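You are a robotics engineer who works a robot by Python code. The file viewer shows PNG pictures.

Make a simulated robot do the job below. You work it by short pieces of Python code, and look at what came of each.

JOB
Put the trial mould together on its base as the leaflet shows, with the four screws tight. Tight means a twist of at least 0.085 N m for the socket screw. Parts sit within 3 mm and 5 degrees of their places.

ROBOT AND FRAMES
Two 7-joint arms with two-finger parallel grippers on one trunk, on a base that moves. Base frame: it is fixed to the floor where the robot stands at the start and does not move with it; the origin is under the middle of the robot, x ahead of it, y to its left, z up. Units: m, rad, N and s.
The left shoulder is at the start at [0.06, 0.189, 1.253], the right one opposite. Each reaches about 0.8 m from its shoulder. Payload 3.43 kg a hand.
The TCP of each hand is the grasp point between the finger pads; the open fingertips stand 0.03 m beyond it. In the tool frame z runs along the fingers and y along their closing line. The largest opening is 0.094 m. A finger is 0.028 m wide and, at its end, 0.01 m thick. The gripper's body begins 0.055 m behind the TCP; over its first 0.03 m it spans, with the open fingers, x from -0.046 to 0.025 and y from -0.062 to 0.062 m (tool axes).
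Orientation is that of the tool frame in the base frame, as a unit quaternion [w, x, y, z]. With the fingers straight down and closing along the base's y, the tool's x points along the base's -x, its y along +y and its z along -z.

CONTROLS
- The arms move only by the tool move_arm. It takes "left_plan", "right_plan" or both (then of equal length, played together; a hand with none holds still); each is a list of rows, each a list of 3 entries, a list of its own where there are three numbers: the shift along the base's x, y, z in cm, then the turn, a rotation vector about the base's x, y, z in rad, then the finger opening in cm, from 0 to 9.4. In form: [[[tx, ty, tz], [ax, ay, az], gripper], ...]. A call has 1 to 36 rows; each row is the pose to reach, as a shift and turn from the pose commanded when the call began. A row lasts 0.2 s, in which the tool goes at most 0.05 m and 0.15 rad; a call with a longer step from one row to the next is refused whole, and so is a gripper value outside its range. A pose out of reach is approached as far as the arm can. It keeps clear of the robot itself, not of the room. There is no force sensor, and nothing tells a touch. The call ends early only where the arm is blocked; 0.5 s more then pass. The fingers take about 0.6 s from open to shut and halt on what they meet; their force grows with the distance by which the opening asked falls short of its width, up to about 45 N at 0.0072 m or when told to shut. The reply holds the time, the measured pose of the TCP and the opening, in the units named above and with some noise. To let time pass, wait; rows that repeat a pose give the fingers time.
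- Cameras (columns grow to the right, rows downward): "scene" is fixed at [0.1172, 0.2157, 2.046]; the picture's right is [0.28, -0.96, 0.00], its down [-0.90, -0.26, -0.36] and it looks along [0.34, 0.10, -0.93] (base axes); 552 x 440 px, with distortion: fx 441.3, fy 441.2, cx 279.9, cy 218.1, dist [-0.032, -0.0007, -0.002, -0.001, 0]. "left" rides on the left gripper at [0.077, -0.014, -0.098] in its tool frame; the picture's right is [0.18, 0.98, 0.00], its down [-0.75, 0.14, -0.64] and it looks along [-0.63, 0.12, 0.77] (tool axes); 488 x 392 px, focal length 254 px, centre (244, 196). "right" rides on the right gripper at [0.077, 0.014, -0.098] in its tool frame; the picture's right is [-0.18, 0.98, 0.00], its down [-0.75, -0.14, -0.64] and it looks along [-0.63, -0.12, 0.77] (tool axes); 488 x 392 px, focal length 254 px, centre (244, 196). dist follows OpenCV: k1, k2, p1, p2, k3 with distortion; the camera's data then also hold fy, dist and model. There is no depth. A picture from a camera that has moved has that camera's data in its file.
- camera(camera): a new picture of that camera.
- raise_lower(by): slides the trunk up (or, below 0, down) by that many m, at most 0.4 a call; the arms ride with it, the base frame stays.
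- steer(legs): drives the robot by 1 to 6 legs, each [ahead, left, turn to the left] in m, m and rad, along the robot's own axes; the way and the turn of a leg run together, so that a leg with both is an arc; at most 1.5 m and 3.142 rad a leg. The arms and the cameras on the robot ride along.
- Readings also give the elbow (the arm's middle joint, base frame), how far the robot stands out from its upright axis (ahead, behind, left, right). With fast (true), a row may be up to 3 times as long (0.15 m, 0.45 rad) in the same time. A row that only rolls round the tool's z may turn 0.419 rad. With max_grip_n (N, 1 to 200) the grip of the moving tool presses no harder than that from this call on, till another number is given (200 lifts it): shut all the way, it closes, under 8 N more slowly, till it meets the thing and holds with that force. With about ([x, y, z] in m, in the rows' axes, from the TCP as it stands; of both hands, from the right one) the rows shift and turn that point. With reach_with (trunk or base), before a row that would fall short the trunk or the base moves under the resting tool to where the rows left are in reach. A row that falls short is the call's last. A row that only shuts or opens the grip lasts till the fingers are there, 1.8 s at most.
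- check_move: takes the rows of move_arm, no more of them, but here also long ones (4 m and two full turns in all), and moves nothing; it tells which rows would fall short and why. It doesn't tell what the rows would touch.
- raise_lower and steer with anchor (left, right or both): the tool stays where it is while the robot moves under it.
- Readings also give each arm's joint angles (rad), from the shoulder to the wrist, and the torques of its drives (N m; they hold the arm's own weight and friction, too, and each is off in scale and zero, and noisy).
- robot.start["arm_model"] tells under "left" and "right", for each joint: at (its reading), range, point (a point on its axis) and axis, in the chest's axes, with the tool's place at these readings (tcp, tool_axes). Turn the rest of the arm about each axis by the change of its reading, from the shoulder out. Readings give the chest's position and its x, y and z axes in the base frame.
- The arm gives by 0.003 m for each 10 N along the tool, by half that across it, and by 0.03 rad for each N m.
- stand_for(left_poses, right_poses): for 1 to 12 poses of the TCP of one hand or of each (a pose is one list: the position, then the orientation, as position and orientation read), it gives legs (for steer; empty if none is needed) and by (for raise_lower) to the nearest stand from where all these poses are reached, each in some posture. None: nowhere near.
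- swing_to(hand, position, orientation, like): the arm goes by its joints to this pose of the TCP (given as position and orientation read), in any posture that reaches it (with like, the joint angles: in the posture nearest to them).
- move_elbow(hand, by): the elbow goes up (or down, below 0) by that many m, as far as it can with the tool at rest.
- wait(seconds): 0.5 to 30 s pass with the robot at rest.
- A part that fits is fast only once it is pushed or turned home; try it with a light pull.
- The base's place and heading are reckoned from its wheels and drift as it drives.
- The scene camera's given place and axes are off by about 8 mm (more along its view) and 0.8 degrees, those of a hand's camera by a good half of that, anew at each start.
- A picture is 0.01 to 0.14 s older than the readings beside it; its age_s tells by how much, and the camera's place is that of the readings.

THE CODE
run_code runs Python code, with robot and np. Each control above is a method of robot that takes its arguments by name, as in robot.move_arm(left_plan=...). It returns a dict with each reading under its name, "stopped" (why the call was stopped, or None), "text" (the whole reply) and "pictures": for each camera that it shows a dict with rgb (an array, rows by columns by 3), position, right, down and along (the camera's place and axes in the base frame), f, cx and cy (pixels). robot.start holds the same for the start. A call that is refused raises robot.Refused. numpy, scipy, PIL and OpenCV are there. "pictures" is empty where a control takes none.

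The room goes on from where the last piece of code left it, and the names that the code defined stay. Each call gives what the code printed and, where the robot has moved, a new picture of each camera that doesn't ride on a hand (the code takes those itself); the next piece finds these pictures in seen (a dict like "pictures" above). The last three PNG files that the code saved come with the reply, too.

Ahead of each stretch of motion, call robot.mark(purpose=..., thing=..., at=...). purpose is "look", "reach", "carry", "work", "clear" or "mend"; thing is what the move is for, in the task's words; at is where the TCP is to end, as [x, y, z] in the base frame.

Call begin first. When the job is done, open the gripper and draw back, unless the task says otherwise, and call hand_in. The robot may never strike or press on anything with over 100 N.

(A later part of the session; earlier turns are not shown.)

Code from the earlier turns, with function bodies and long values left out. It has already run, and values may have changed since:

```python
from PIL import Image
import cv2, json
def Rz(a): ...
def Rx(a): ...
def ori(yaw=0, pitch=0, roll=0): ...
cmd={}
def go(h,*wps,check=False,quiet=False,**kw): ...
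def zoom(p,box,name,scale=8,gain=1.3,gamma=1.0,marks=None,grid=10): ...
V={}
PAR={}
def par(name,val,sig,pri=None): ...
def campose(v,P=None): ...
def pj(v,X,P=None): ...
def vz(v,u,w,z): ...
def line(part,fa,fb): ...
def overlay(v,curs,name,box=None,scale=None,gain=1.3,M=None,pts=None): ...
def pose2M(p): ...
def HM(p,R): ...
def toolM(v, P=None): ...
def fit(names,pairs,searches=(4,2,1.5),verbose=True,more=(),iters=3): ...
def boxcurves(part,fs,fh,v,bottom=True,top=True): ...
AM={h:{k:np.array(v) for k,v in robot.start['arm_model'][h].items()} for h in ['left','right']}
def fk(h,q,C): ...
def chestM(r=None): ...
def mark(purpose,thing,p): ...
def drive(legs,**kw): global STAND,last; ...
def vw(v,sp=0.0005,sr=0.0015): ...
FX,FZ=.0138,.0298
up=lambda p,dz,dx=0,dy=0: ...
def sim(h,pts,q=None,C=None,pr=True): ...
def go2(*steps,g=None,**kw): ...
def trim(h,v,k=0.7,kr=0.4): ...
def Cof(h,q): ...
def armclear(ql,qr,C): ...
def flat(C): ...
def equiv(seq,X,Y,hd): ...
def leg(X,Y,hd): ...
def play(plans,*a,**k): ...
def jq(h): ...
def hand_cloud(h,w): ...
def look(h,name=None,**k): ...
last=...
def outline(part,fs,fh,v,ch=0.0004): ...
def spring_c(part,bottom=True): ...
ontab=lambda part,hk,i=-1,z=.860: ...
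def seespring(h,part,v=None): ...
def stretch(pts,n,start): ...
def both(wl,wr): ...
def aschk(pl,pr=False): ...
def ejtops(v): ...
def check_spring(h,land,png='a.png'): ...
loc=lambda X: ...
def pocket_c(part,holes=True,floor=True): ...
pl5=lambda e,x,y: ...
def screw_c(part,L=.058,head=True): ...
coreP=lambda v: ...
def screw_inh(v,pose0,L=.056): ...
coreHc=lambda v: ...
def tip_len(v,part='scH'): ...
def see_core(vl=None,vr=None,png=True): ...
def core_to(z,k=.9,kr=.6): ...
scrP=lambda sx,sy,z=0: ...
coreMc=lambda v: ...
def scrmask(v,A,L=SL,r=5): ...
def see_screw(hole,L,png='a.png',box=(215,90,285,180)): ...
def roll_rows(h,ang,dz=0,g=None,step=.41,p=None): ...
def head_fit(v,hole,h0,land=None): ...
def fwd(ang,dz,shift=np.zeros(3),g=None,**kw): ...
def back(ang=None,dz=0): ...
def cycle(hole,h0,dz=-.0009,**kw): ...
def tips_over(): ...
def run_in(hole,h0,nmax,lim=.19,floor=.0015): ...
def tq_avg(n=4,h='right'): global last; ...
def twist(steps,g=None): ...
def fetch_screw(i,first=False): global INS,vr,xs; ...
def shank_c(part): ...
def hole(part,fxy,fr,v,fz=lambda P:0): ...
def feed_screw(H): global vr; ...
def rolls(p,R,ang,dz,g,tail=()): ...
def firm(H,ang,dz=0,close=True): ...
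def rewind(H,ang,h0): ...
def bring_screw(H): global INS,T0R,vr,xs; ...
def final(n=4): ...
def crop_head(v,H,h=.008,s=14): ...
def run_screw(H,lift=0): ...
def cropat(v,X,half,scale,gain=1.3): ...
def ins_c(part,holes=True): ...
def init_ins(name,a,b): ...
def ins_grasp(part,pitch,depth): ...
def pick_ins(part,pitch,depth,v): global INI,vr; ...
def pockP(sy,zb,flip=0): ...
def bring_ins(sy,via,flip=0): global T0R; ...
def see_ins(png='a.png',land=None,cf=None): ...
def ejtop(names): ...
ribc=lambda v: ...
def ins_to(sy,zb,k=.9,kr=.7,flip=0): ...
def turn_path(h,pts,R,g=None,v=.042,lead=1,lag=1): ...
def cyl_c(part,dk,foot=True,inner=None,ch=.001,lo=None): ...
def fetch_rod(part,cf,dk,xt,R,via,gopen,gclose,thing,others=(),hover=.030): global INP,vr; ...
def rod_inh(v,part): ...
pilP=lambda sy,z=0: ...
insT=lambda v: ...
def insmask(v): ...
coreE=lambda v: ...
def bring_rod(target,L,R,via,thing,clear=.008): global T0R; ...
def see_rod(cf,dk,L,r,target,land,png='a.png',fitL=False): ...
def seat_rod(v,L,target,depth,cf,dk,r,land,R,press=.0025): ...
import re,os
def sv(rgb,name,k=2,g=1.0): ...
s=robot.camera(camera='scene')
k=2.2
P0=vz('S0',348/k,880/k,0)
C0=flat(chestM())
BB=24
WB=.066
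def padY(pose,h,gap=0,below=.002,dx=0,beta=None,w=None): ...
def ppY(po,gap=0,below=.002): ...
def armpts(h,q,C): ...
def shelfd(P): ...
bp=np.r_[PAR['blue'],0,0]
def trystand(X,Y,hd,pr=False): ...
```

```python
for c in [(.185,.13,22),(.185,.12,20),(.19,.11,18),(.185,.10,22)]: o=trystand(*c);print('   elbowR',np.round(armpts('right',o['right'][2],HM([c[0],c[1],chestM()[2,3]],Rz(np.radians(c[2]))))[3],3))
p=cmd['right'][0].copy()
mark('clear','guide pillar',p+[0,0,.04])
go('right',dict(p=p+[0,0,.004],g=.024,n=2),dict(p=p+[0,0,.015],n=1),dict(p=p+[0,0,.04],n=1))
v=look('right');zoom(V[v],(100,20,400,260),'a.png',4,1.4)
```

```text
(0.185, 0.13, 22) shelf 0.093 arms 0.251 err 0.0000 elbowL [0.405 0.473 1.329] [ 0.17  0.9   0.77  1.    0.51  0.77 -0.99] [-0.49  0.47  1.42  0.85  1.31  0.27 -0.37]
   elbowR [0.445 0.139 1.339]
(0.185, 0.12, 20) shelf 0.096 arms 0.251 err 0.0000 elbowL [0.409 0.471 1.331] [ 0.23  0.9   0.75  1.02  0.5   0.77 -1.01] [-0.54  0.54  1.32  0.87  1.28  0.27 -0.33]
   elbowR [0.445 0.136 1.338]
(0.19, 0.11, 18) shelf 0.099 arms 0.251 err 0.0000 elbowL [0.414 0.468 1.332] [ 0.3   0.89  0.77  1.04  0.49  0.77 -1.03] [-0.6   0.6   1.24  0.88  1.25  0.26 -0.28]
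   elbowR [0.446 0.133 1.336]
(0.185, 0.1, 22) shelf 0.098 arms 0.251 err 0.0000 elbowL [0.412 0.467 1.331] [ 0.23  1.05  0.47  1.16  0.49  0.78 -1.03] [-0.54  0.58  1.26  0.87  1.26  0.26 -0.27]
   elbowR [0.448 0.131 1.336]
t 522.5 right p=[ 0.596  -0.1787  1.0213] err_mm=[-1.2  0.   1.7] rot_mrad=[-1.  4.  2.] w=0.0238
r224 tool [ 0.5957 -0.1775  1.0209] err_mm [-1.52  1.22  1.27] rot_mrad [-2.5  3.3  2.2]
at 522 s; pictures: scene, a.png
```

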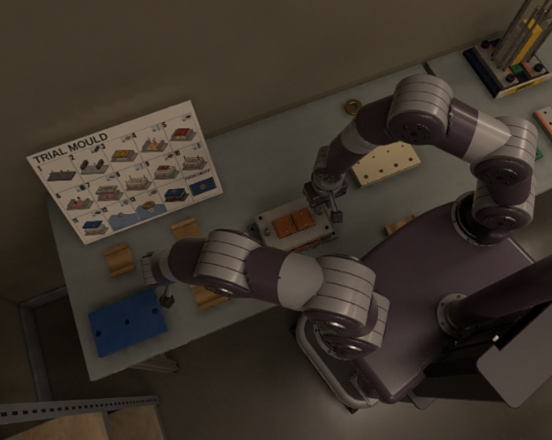

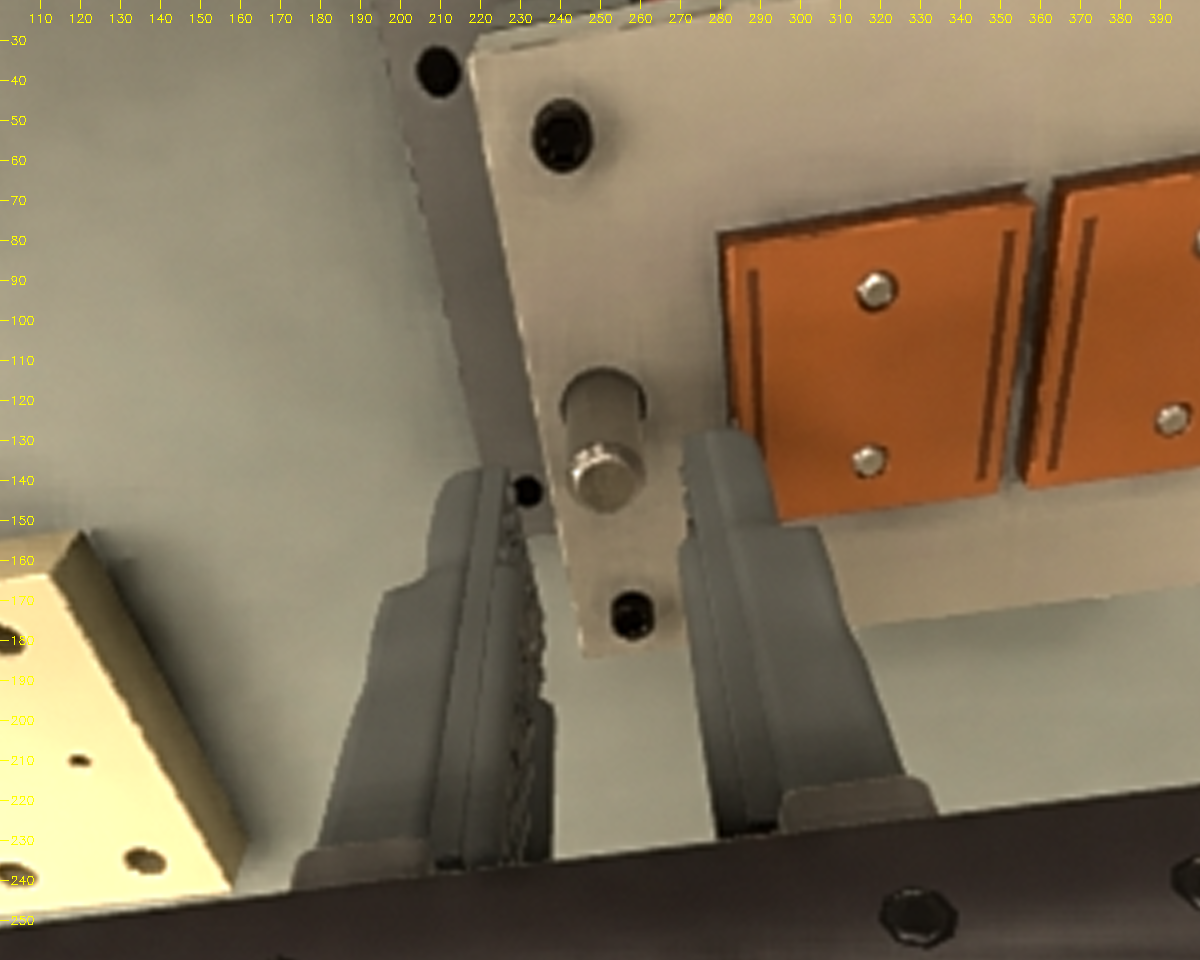

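```python
PS=(.185,.12,21)
hv=ppY(up(bp,.128),.012);e=equiv([hv],*PS)[0]
print({h:e[h]['p'] for h in e})
wl=turn_path('left',[e['left']['p']],e['left']['R'],WB,lead=0,lag=0);wr=turn_path('right',[e['right']['p']],e['right']['R'],WB,lead=0,lag=0)
pl=both(wl,wr);aschk(pl,True)
low={h:min((hand_cloud(h,max(w,.02))@R.T+p)[:,2].min() for p,R,w in pl[h]) for h in pl};print(low,len(pl['left']))
```

```text
{'left': array([0.667 , 0.0476, 1.045 ]), 'right': array([ 0.6427, -0.1162,  1.045 ])}
[ 0.61  0.33  1.04  1.22  0.52  0.78 -2.17] [-0.6   0.43  0.62  1.76  0.13  0.28  0.72] 0.313 0.0
[ 0.53  0.34  1.    1.23  0.5   0.78 -1.94] [-0.58  0.41  0.65  1.75  0.3   0.25  0.56] 0.313 0.0
[ 0.45  0.37  0.96  1.24  0.47  0.8  -1.71] [-0.56  0.38  0.7   1.7   0.46  0.25  0.41] 0.31 0.0
[ 0.38  0.4   0.91  1.23  0.45  0.82 -1.48] [-0.55  0.34  0.77  1.63  0.62  0.26  0.27] 0.305 0.0
[ 0.31  0.45  0.86  1.2   0.43  0.87 -1.26] [-0.53  0.3   0.84  1.55  0.75  0.28  0.15] 0.293 0.0
[ 0.25  0.5   0.81  1.17  0.42  0.92 -1.06] [-0.52  0.25  0.94  1.48  0.89  0.29  0.04] 0.278 0.0
[ 0.23  0.6   0.65  1.25  0.42  0.94 -0.91] [-0.5   0.2   1.05  1.4   1.02  0.31 -0.07] 0.275 0.0
arm 0.275 hands 62.0 every row is in reach
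{'left': np.float64(0.9904718146971329), 'right': np.float64(0.9909956465104198)} 7
at 522 s; pictures: scene
```

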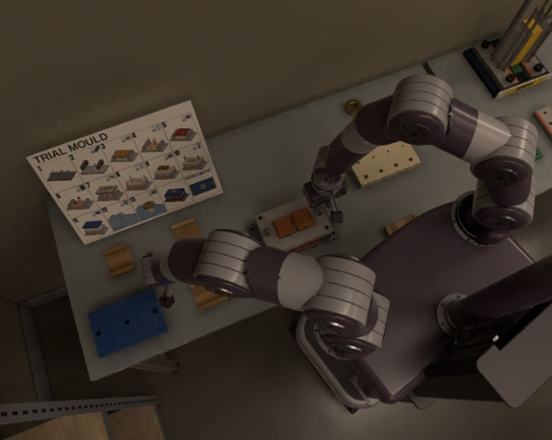

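```python
mark('reach','blue plate',ppY(bp)['left']['p'])
play(pl)
for h in cmd: print(h,jq(h))
D=HM([PS[0],PS[1],0],Rz(np.radians(PS[2])))@np.linalg.inv(flat(chestM()))
P=armpts('left',jq('left'),D@chestM());print(np.round(P,3),shelfd(P),last['stands out'],chestM()[:3,3])
st=equiv([ppY(up(bp,.03),.012),ppY(bp),ppY(up(bp,.11))],*PS)
for q in sim('left',[x['left'] for x in st]): print(shelfd(armpts('left',q,D@chestM())))
sim('right',[x['right'] for x in st]);print(leg(*PS))
vl=look('left');vr=look('right');sv(np.hstack([V[vl]['rgb'],V[vr]['rgb']]),'a.png',1.5,1.3)
```

```text
t 524.4 left p=[0.6705 0.0497 1.0452] err_mm=[3.4 2.1 0.1] rot_mrad=[ 4.  1. -2.] w=0.0662
t 524.4 right p=[ 0.6425 -0.1164  1.0475] err_mm=[-0.2 -0.2  2.5] rot_mrad=[-2.  5. -5.] w=0.0665
left [ 0.232  0.613  0.641  1.244  0.419  0.935 -0.908]
right [-0.511  0.187  1.059  1.395  1.002  0.311 -0.047]
[[0.172 0.317 1.182]
 [0.172 0.317 1.282]
 [0.247 0.368 1.412]
 [0.381 0.459 1.429]
 [0.446 0.504 1.38 ]
 [0.538 0.566 1.233]
 [0.537 0.538 1.169]] 0.09571420521817481 [0.548, 0.252, 0.35, 0.277] [ 0.2697 -0.2647  1.2821]
left [0.6676 0.0459 0.947 ] [ 0.23  0.87  0.67  1.09  0.48  0.81 -0.99] 0.0
left [0.6658 0.034  0.917 ] [ 0.21  0.94  0.69  1.05  0.51  0.77 -1.01] 0.0
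left [0.6658 0.034  1.027 ] [ 0.21  0.63  0.67  1.25  0.45  0.89 -0.93] 0.0
0.09537334612204998
0.10338737734097353
0.10344788871092742
right [ 0.6433 -0.1179  0.947 ] [-0.5   0.39  1.36  0.97  1.25  0.28 -0.31] 0.0
right [ 0.645 -0.106  0.917] [-0.53  0.53  1.35  0.84  1.28  0.27 -0.32] 0.0
right [ 0.645 -0.106  1.027] [-0.53  0.27  1.08  1.31  1.05  0.3  -0.09] 0.0
[np.float64(0.03173947728684155), np.float64(0.3929405702594494), np.float64(0.13862738375719266)]
l225 tool [0.6703 0.0494 1.0454] err_mm [3.27 1.86 0.35] rot_mrad [ 5.8  2.1 -1.6]
r226 tool [ 0.6419 -0.1158  1.0472] err_mm [-0.84  0.42  2.16] rot_mrad [-3.5  4.1 -3.3]
at 524 s; pictures: scene, a.png
```

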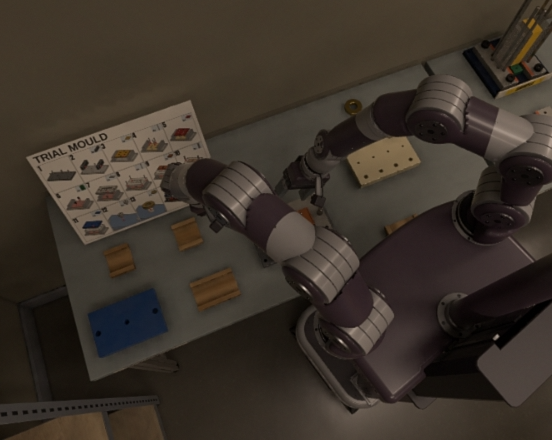

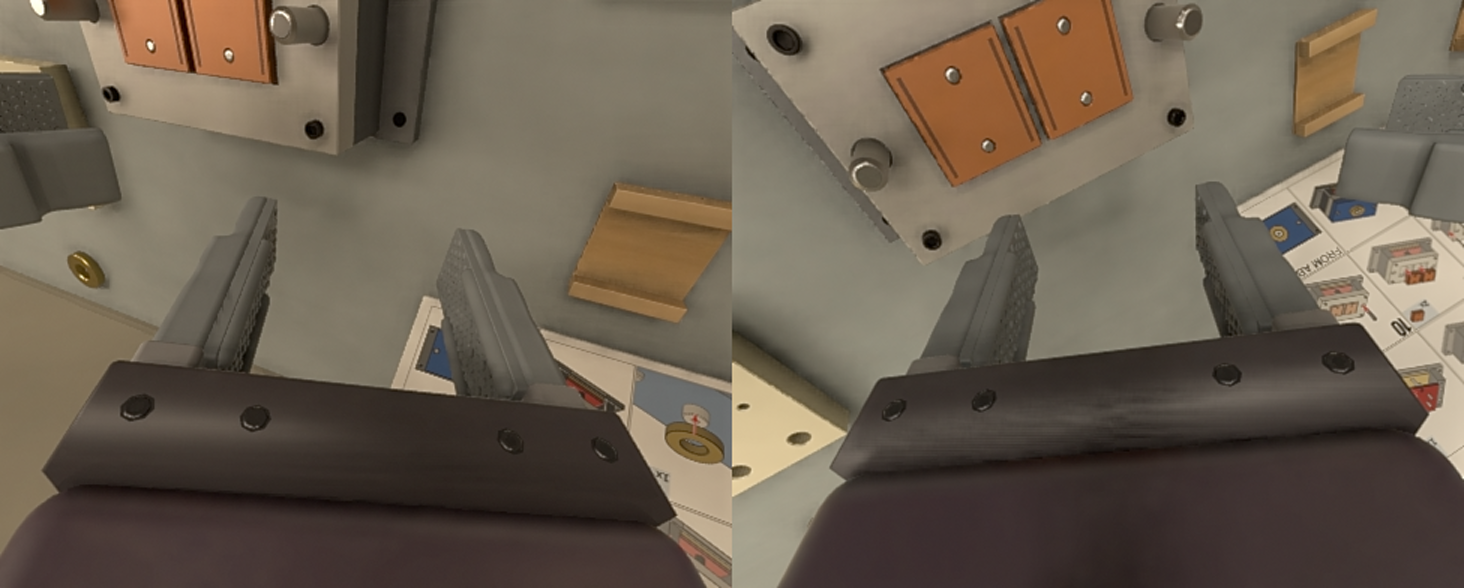

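```python
VP=(vl,vr)
drive([leg(*PS)])
vl=look('left');vr=look('right');sv(np.hstack([V[vl]['rgb'],V[vr]['rgb']]),'a.png',1.5,1.3)
def blue_c(part):
    def cf(v):
        C=boxcurves(part,lambda P:P['bl_size'],lambda P:P['bl_h'][-1],v)
        C+=[hole(part,lambda P,s=s:np.array([0,s*P['pil'][0]]),lambda P:P['bl_r'][0],v) for s in(-1,1)]+[hole(part,lambda P:np.array([0,0]),lambda P:P['bl_r'][1],v)]
        return C
    return cf
par('bl_r',[.007,.0065],.001);BLc=blue_c('blue')
a=overlay(vl,BLc(vl),None,box=(0,0,488,260),scale=2.8,gain=1.3);b=overlay(vr,BLc(vr),None,box=(0,0,488,260),scale=2.8,gain=1.3);Image.fromarray(a).save('b.png');Image.fromarray(b).save('c.png')
```

```text
robot at [0.1821 0.1153] yaw 0.370699989513027 ['left p=[0.5359 0.4847 1.0445] err_mm=[ 5.2  5.6 -0.2] rot_mrad=[ 1. -3. -8.] w=0.0662', 'right p=[0.5316 0.316  1.0465] err_mm=[1.9 2.5 1.8] rot_mrad=[-7.  4. -5.] w=0.0665']
l227 tool [0.5357 0.4844 1.0441] err_mm [ 4.93  5.31 -0.52] rot_mrad [-0.3 -1.5 -6.9]
r228 tool [0.5309 0.3169 1.0461] err_mm [1.17 3.38 1.46] rot_mrad [-6.2  4.  -5.9]
at 527 s; pictures: scene, a.png, b.png, c.png
```

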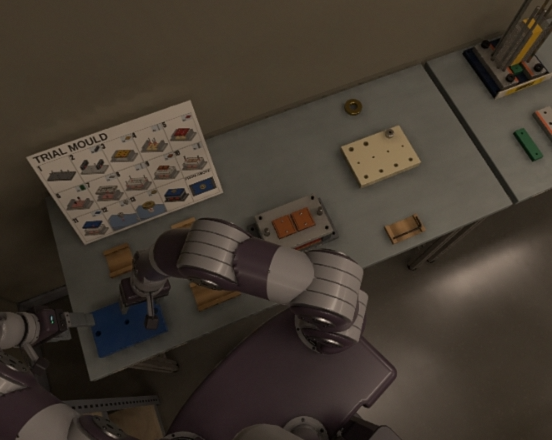

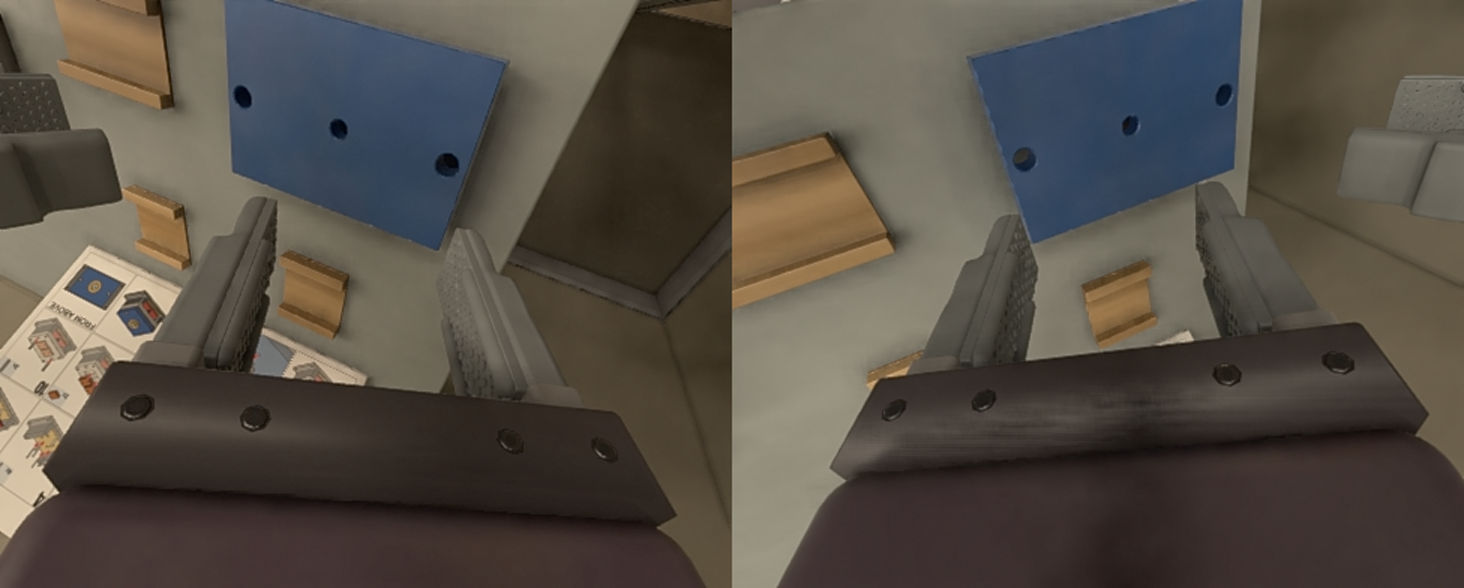

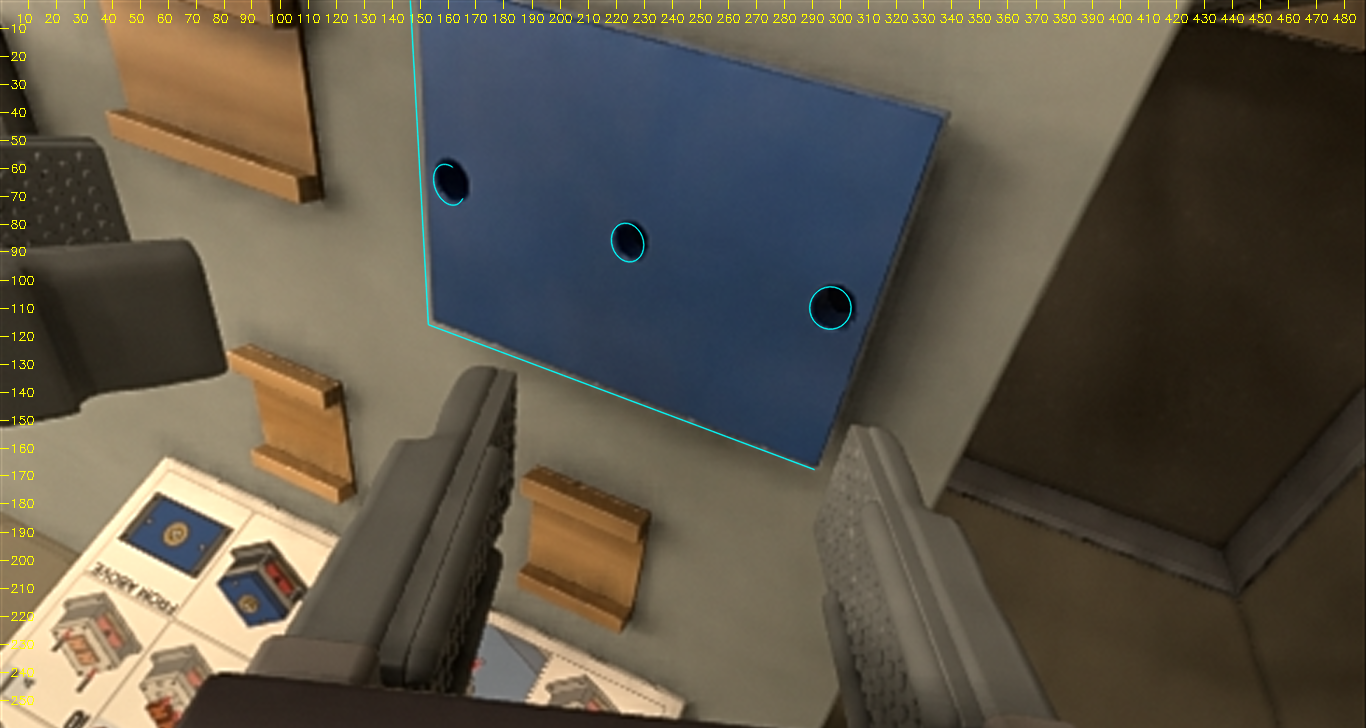

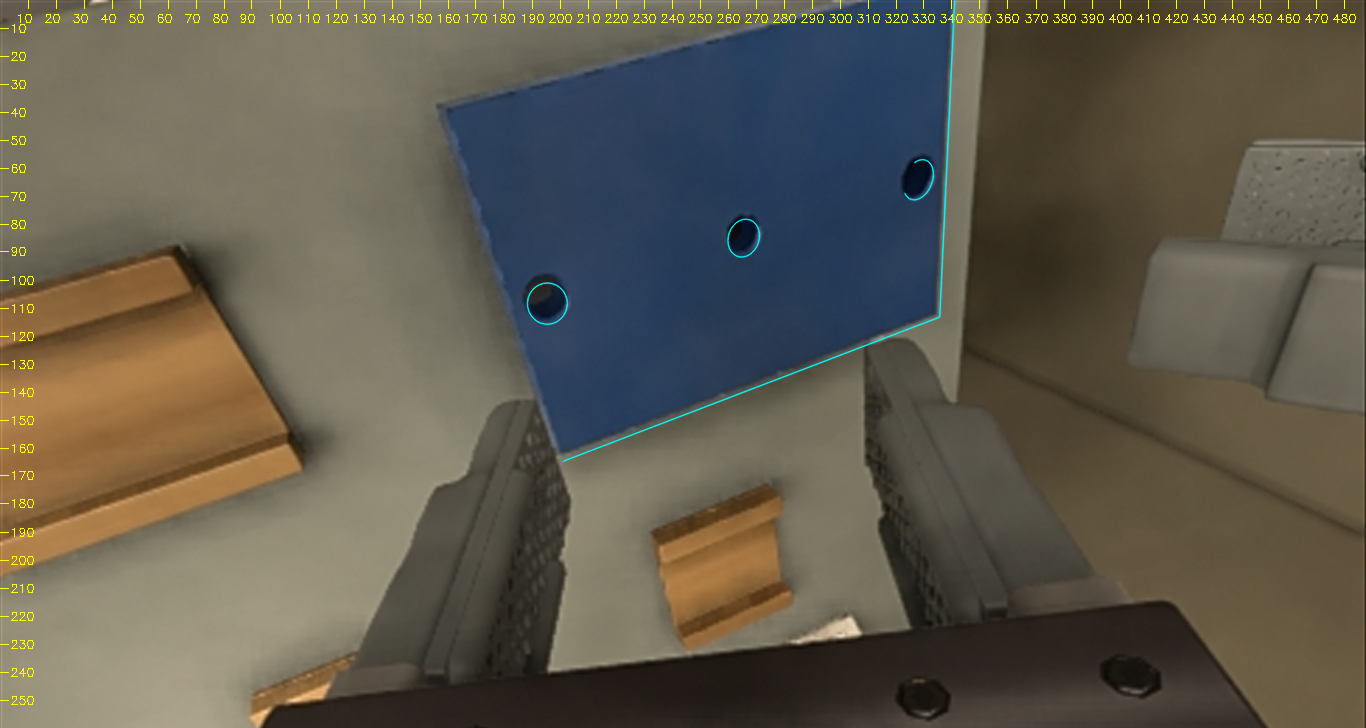

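```python
par('blue',PAR['blue'],[.004,.004,.002,.02]);par('bl_h',[.021],.002)
def blue_c(part):
    def cf(v):
        C=outline(part,lambda P:P['bl_size'],lambda P:P['bl_h'][-1],v)
        C+=[hole(part,lambda P,s=s:np.array([0,s*P['pil'][0]]),lambda P:P['bl_r'][0],v) for s in(-1,1)]+[hole(part,lambda P:np.array([0,0]),lambda P:P['bl_r'][1],v)]
        return C
    return cf
BLc=blue_c('blue')
M=fit(['blue','bl_size','bl_r','bl_h',vw(vl),vw(vr)],[(vl,BLc),(vr,BLc)],(4,2,1.5),more=[ontab('blue','bl_h',z=.8762)])
for v,n in((vl,'a.png'),(vr,'b.png')): overlay(v,BLc(v),n,box=(140,0,350,175),scale=6,gain=1.6,M=M)
```

```text
blue [534.65 400.44 896.94 -17.23] +- [0.48 0.44 0.55 1.47]
bl_size [58.55 88.03] +- [0.14 0.18]
bl_r [7.27 6.64] +- [0.1  0.13]
bl_h [20.15] +- [0.7]
vw_l227 [-0.07 -0.02 -0.25  1.09  1.13  0.53] +- [0.42 0.42 0.4  1.24 1.31 1.27]
vw_r228 [ 0.08  0.01 -0.22 -1.    0.53 -0.66] +- [0.42 0.42 0.4  1.22 1.31 1.27]
n 444 median|r| px 0.253
at 527 s; pictures: a.png, b.png
```

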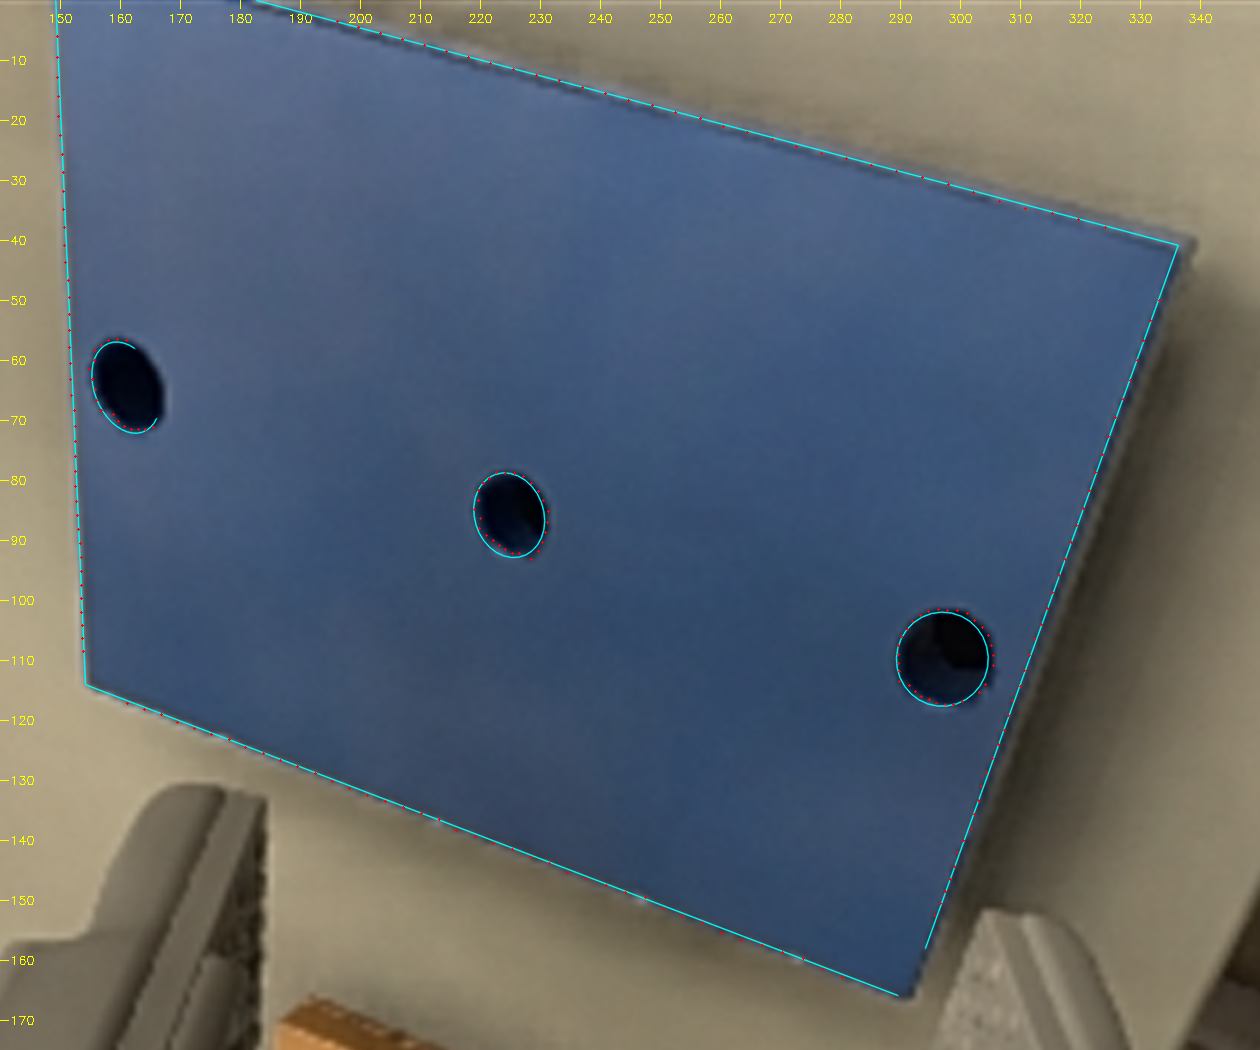

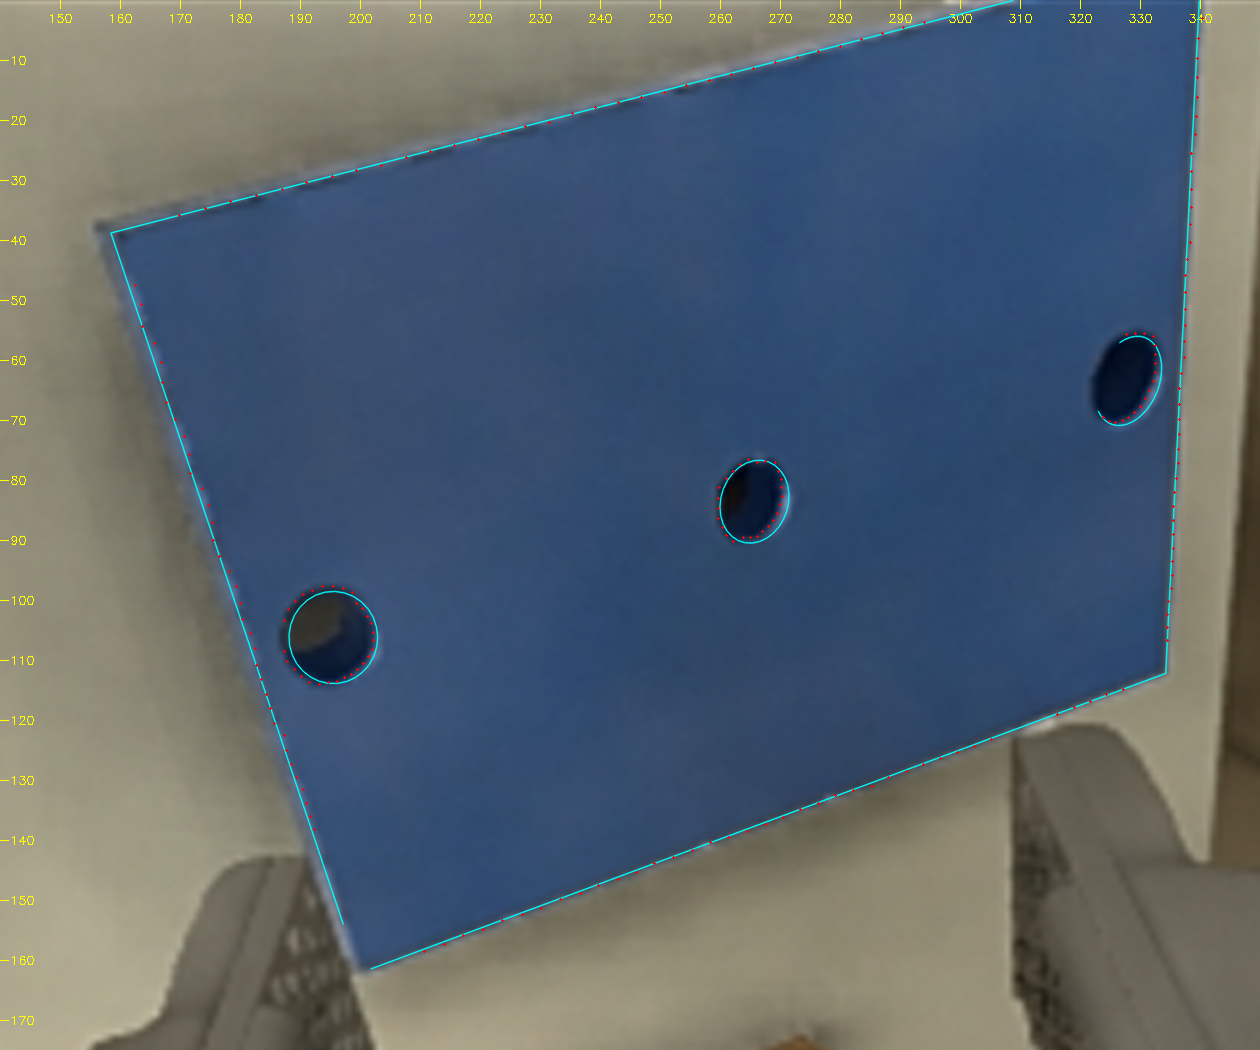

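```python
par('bl_top',PAR['bl_size'],.0005);par('bl_size',[.0597,.0895],.0005);WB=.072;BEL=.0035
def blue_c(part):
    def cf(v):
        o,_=campose(v);ol=(np.linalg.inv(pose2M(PAR[part]))@np.r_[o,1])[:3];C=[]
        T_=lambda c:(lambda P:np.array([c[0]*P['bl_top'][0],c[1]*P['bl_top'][1],0]))
        cs=[(-1,-1),(1,-1),(1,1),(-1,1)]
        for i in range(4): C.append(line(part,T_(cs[i]),T_(cs[(i+1)%4])))
        C+=[hole(part,lambda P,s=s:np.array([0,s*P['pil'][0]]),lambda P:P['bl_r'][0],v) for s in(-1,1)]+[hole(part,lambda P:np.array([0,0]),lambda P:P['bl_r'][1],v)]
        return C
    return cf
BLc=blue_c('blue');VB=[vl,vr]
def ppY(po,gap=0,below=None):
    g=gap if isinstance(gap,dict) else {'left':gap,'right':gap}
    return {h:padY(po,h,g[h],BEL if below is None else below) for h in('left','right')}
def tipsY(h,v,pose):
    th=PAR['bl_h'][-1];A=np.linalg.inv(pose2M(pose))@toolM(v);w=V[v]['w']/2;s=1 if h=='left' else -1
    X=np.array([[-FX,s*w,FZ,1],[FX,s*w,FZ,1],[0,-s*w,FZ,1]])@A.T;d=A[:3,2];E=[x[:3]+d*(-th-x[2])/d[2] for x in X[:2]];e=np.mean(E,0)
    return '%s gap %.1f (%.1f %.1f) x %.1f tips below underside %.1f %.1f free finger over top %.1f lean %.1f'%(h,1000*(s*e[1]-PAR['bl_size'][1]),*[1000*(s*x[1]-PAR['bl_size'][1]) for x in E],1000*e[0],-1000*(X[0,2]+th),-1000*(X[1,2]+th),1000*X[2,2],np.degrees(np.arctan2(-s*d[1],-d[2])))
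trim('left',vl,.9,.6);trim('right',vr,.9,.6)
bp=np.r_[PAR['blue'],0,0]
go2((ppY(up(bp,.10),.012),1),(ppY(up(bp,.035),.010),2),(ppY(up(bp,.012),.009),1),(ppY(up(bp,.004),.006),1))
vl=look('left');vr=look('right');VB+=[vl,vr]
M=fit(['blue','bl_top','bl_r','bl_h']+[vw(v) for v in VB],[(v,BLc) for v in VB],(3,1.5),more=[ontab('blue','bl_h',z=.8762)])
bp=np.r_[PAR['blue'],0,0];print(tipsY('left',vl,bp));print(tipsY('right',vr,bp));print(jq('left'),jq('right'),shelfd(armpts('left',jq('left'),chestM())))
for v,n in((vl,'a.png'),(vr,'b.png')): overlay(v,BLc(v),n,box=(0,0,488,300),scale=2.8,gain=1.5,M=M)
```

```text
t 529.4 left p=[0.5387 0.4722 0.9196] err_mm=[ 2.8 -1.4  0.5] rot_mrad=[-0.  1. -4.] w=0.0665
t 529.4 right p=[0.5366 0.33   0.9197] err_mm=[3.3 2.7 0.5] rot_mrad=[ 2.  1. -3.] w=0.0666
l229 tool [0.5382 0.472  0.9197] err_mm [ 2.32 -1.57  0.5 ] rot_mrad [ 0.5  0.2 -3.6]
r230 tool [0.5358 0.3296 0.9196] err_mm [2.41 2.35 0.47] rot_mrad [ 2.  -0.2 -3.3]
blue [534.95 400.53 897.2  -16.62] +- [0.31 0.28 0.33 0.96]
bl_top [59.51 89.18] +- [0.08 0.09]
bl_r [7.33 6.09] +- [0.05 0.07]
bl_h [21.] +- [0.58]
vw_l227 [ 0.35 -0.08 -0.08 -0.77 -0.3   1.  ] +- [0.35 0.35 0.35 1.13 1.23 1.09]
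vw_r228 [ 0.61  0.31 -0.1   0.72 -1.19 -0.46] +- [0.35 0.35 0.35 1.12 1.22 1.1 ]
vw_l229 [-0.43  0.15 -0.28  0.99 -0.41 -0.49] +- [0.3  0.3  0.31 1.01 1.18 1.11]
vw_r230 [-0.52 -0.39  0.54  0.03 -1.38 -0.19] +- [0.3  0.31 0.32 1.01 1.21 1.12]
n 722 median|r| px 0.171
left gap -0.5 (-0.6 -0.5) x 1.8 tips below underside -2.5 -2.5 free finger over top 8.4 lean 23.9
right gap -1.5 (-1.4 -1.5) x 1.7 tips below underside -3.3 -3.2 free finger over top 9.5 lean 24.1
[ 0.211  0.941  0.677  1.052  0.496  0.778 -1.007] [-0.527  0.506  1.365  0.846  1.269  0.265 -0.302] 0.10212867456667259
at 529 s; pictures: scene, a.png, b.png
```

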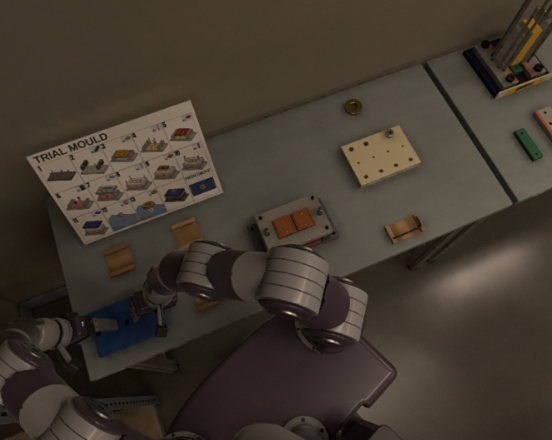

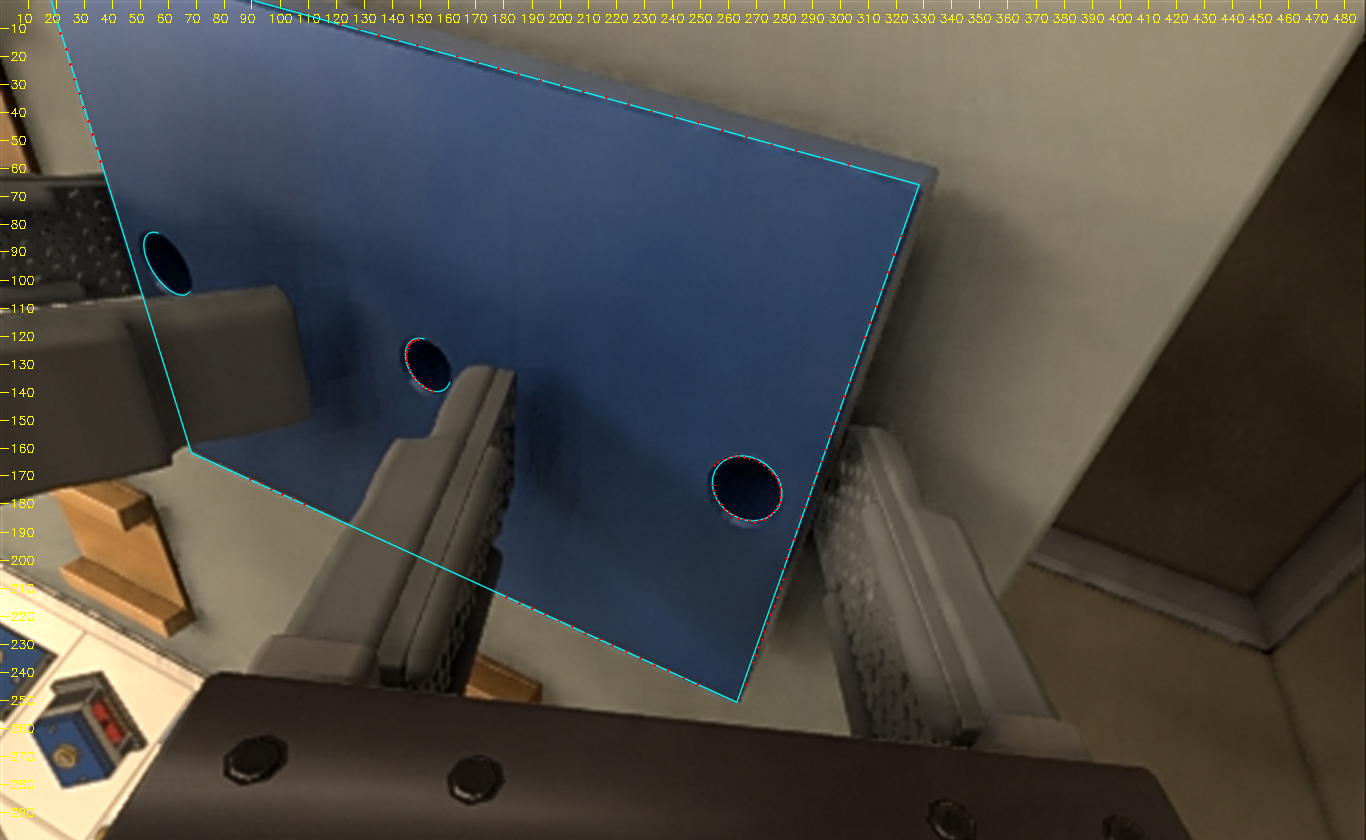

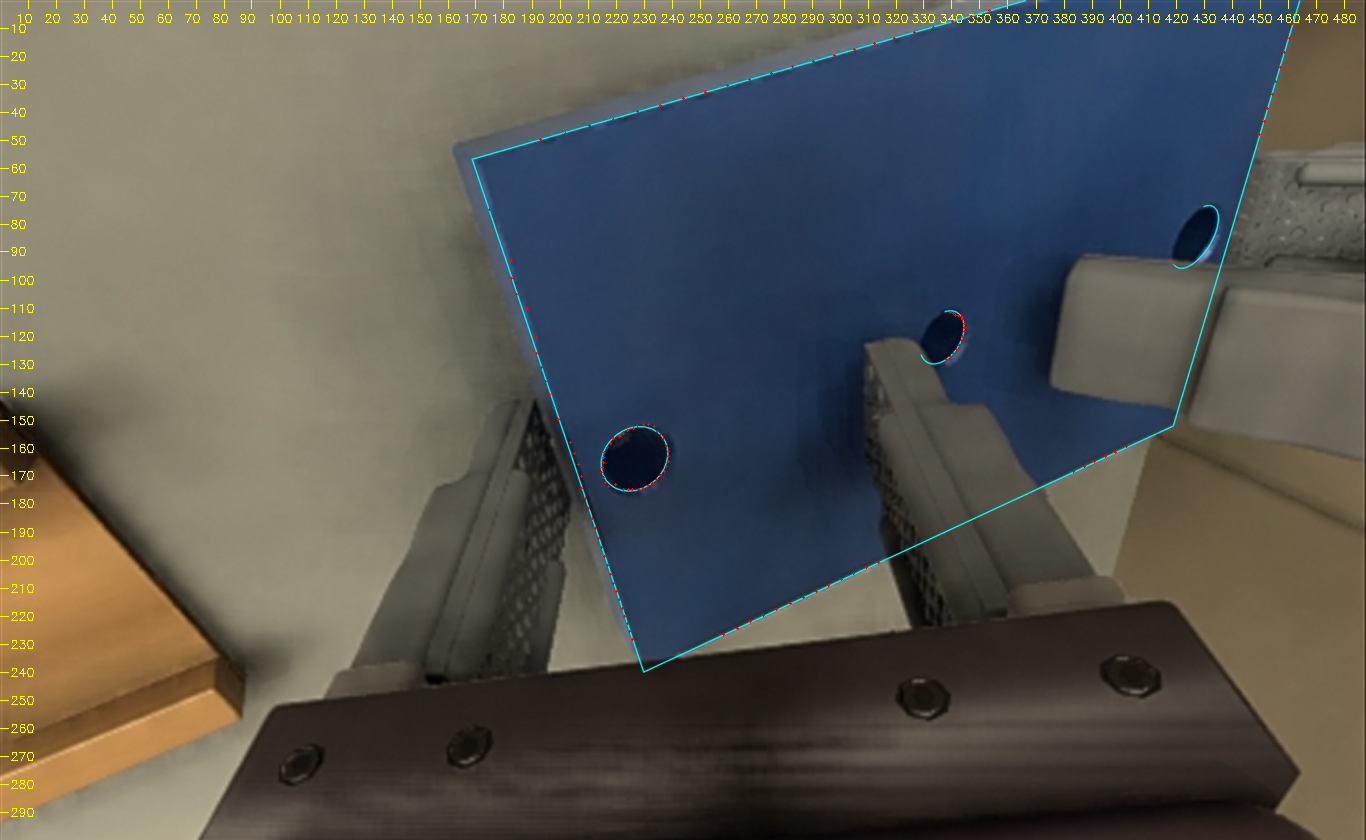

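```python
par('bl_size',[.0597,.0896],.0005)
trim('left',vl,.9,.6);trim('right',vr,.9,.6)
go2((ppY(up(bp,.003),.0035),1),(ppY(bp,.002),1),g={'left':WB,'right':WB})
vl=look('left');vr=look('right');VB+=[vl,vr]
M=fit(['blue','bl_top','bl_r','bl_h']+[vw(v) for v in VB],[(v,BLc) for v in VB],(2,1.5),more=[ontab('blue','bl_h',z=.8762)])
bp=np.r_[PAR['blue'],0,0];print(tipsY('left',vl,bp));print(tipsY('right',vr,bp))
T0={h:np.array(last[h+'_joint torques']) for h in cmd}
side=lambda part:[line(part,(lambda P,a=a:np.array([a[0]*P['bl_size'][0],a[1]*P['bl_size'][1],-P['bl_h'][0]])),(lambda P,b=b:np.array([b[0]*P['bl_size'][0],b[1]*P['bl_size'][1],-P['bl_h'][0]]))) for a,b in(((-1,-1),(-1,1)),((-1,1),(1,1)),((-1,-1),(1,-1)))]
overlay(vl,BLc(vl)+side('blue'),'a.png',box=(200,30,400,270),scale=4.5,gain=1.7);overlay(vr,BLc(vr)+side('blue'),'b.png',box=(100,30,300,270),scale=4.5,gain=1.7)
for h in cmd:
    Cm,R=Cof(h,jq(h));s=1 if h=='left' else -1;r=R@np.array([0,s*WB/2,FZ-.004]);F=np.array([0,16*s,-5.6]);d=Cm@np.r_[F,np.cross(r,F)];print(h,np.round(d*1000,1),'pad',np.round((d[:3]+np.cross(d[3:],r))*1000,1))
```

```text
t 530.2 left p=[0.5361 0.4706 0.9153] err_mm=[0.  0.8 0.7] rot_mrad=[-0.  1. -4.] w=0.0717
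t 530.2 right p=[0.5341 0.3308 0.9138] err_mm=[ 0.3 -0.4 -0.8] rot_mrad=[-2.  0. -4.] w=0.0716
l231 tool [0.5367 0.4705 0.9158] err_mm [0.59 0.75 1.25] rot_mrad [ 0.5  1.4 -4.9]
r232 tool [0.5331 0.3318 0.913 ] err_mm [-0.7   0.52 -1.59] rot_mrad [-0.8  0.6 -3.7]
blue [535.24 400.74 897.14 -16.58] +- [0.25 0.22 0.26 0.78]
bl_top [59.54 89.29] +- [0.07 0.07]
bl_r [7.34 6.13] +- [0.04 0.06]
bl_h [20.95] +- [0.54]
vw_l227 [ 0.49  0.15  0.03 -0.59 -0.62  1.1 ] +- [0.33 0.32 0.33 1.1  1.2  1.04]
vw_r228 [ 0.76  0.39 -0.06  0.97 -1.51 -0.47] +- [0.33 0.33 0.33 1.09 1.19 1.05]
vw_l229 [-0.19  0.44 -0.25  0.91 -0.38 -0.43] +- [0.26 0.26 0.28 0.98 1.16 1.06]
vw_r230 [-0.29 -0.21  0.53  0.17 -1.43 -0.5 ] +- [0.26 0.26 0.28 0.98 1.19 1.05]
vw_l231 [-0.81 -0.58 -0.5  -0.73  0.86  0.27] +- [0.26 0.26 0.28 1.01 1.13 1.05]
vw_r232 [ 0.04 -0.21  0.32  0.62 -1.01 -0.89] +- [0.25 0.26 0.28 0.98 1.15 1.04]
n 960 median|r| px 0.163
left gap 1.4 (1.4 1.5) x -0.6 tips below underside 2.8 2.7 free finger over top 5.5 lean 24.0
right gap 2.2 (2.3 2.2) x -0.9 tips below underside 4.6 4.6 free finger over top 3.6 lean 24.0
left [ 1.3  5.1 -0.2 17.6 -6.4  2.5] pad [1.4 5.8 0.2]
right [ -1.8  -6.2  -4.5 -18.4   4.   -1.2] pad [-2.  -6.9 -4.1]
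at 530 s; pictures: scene, a.png, b.png
```

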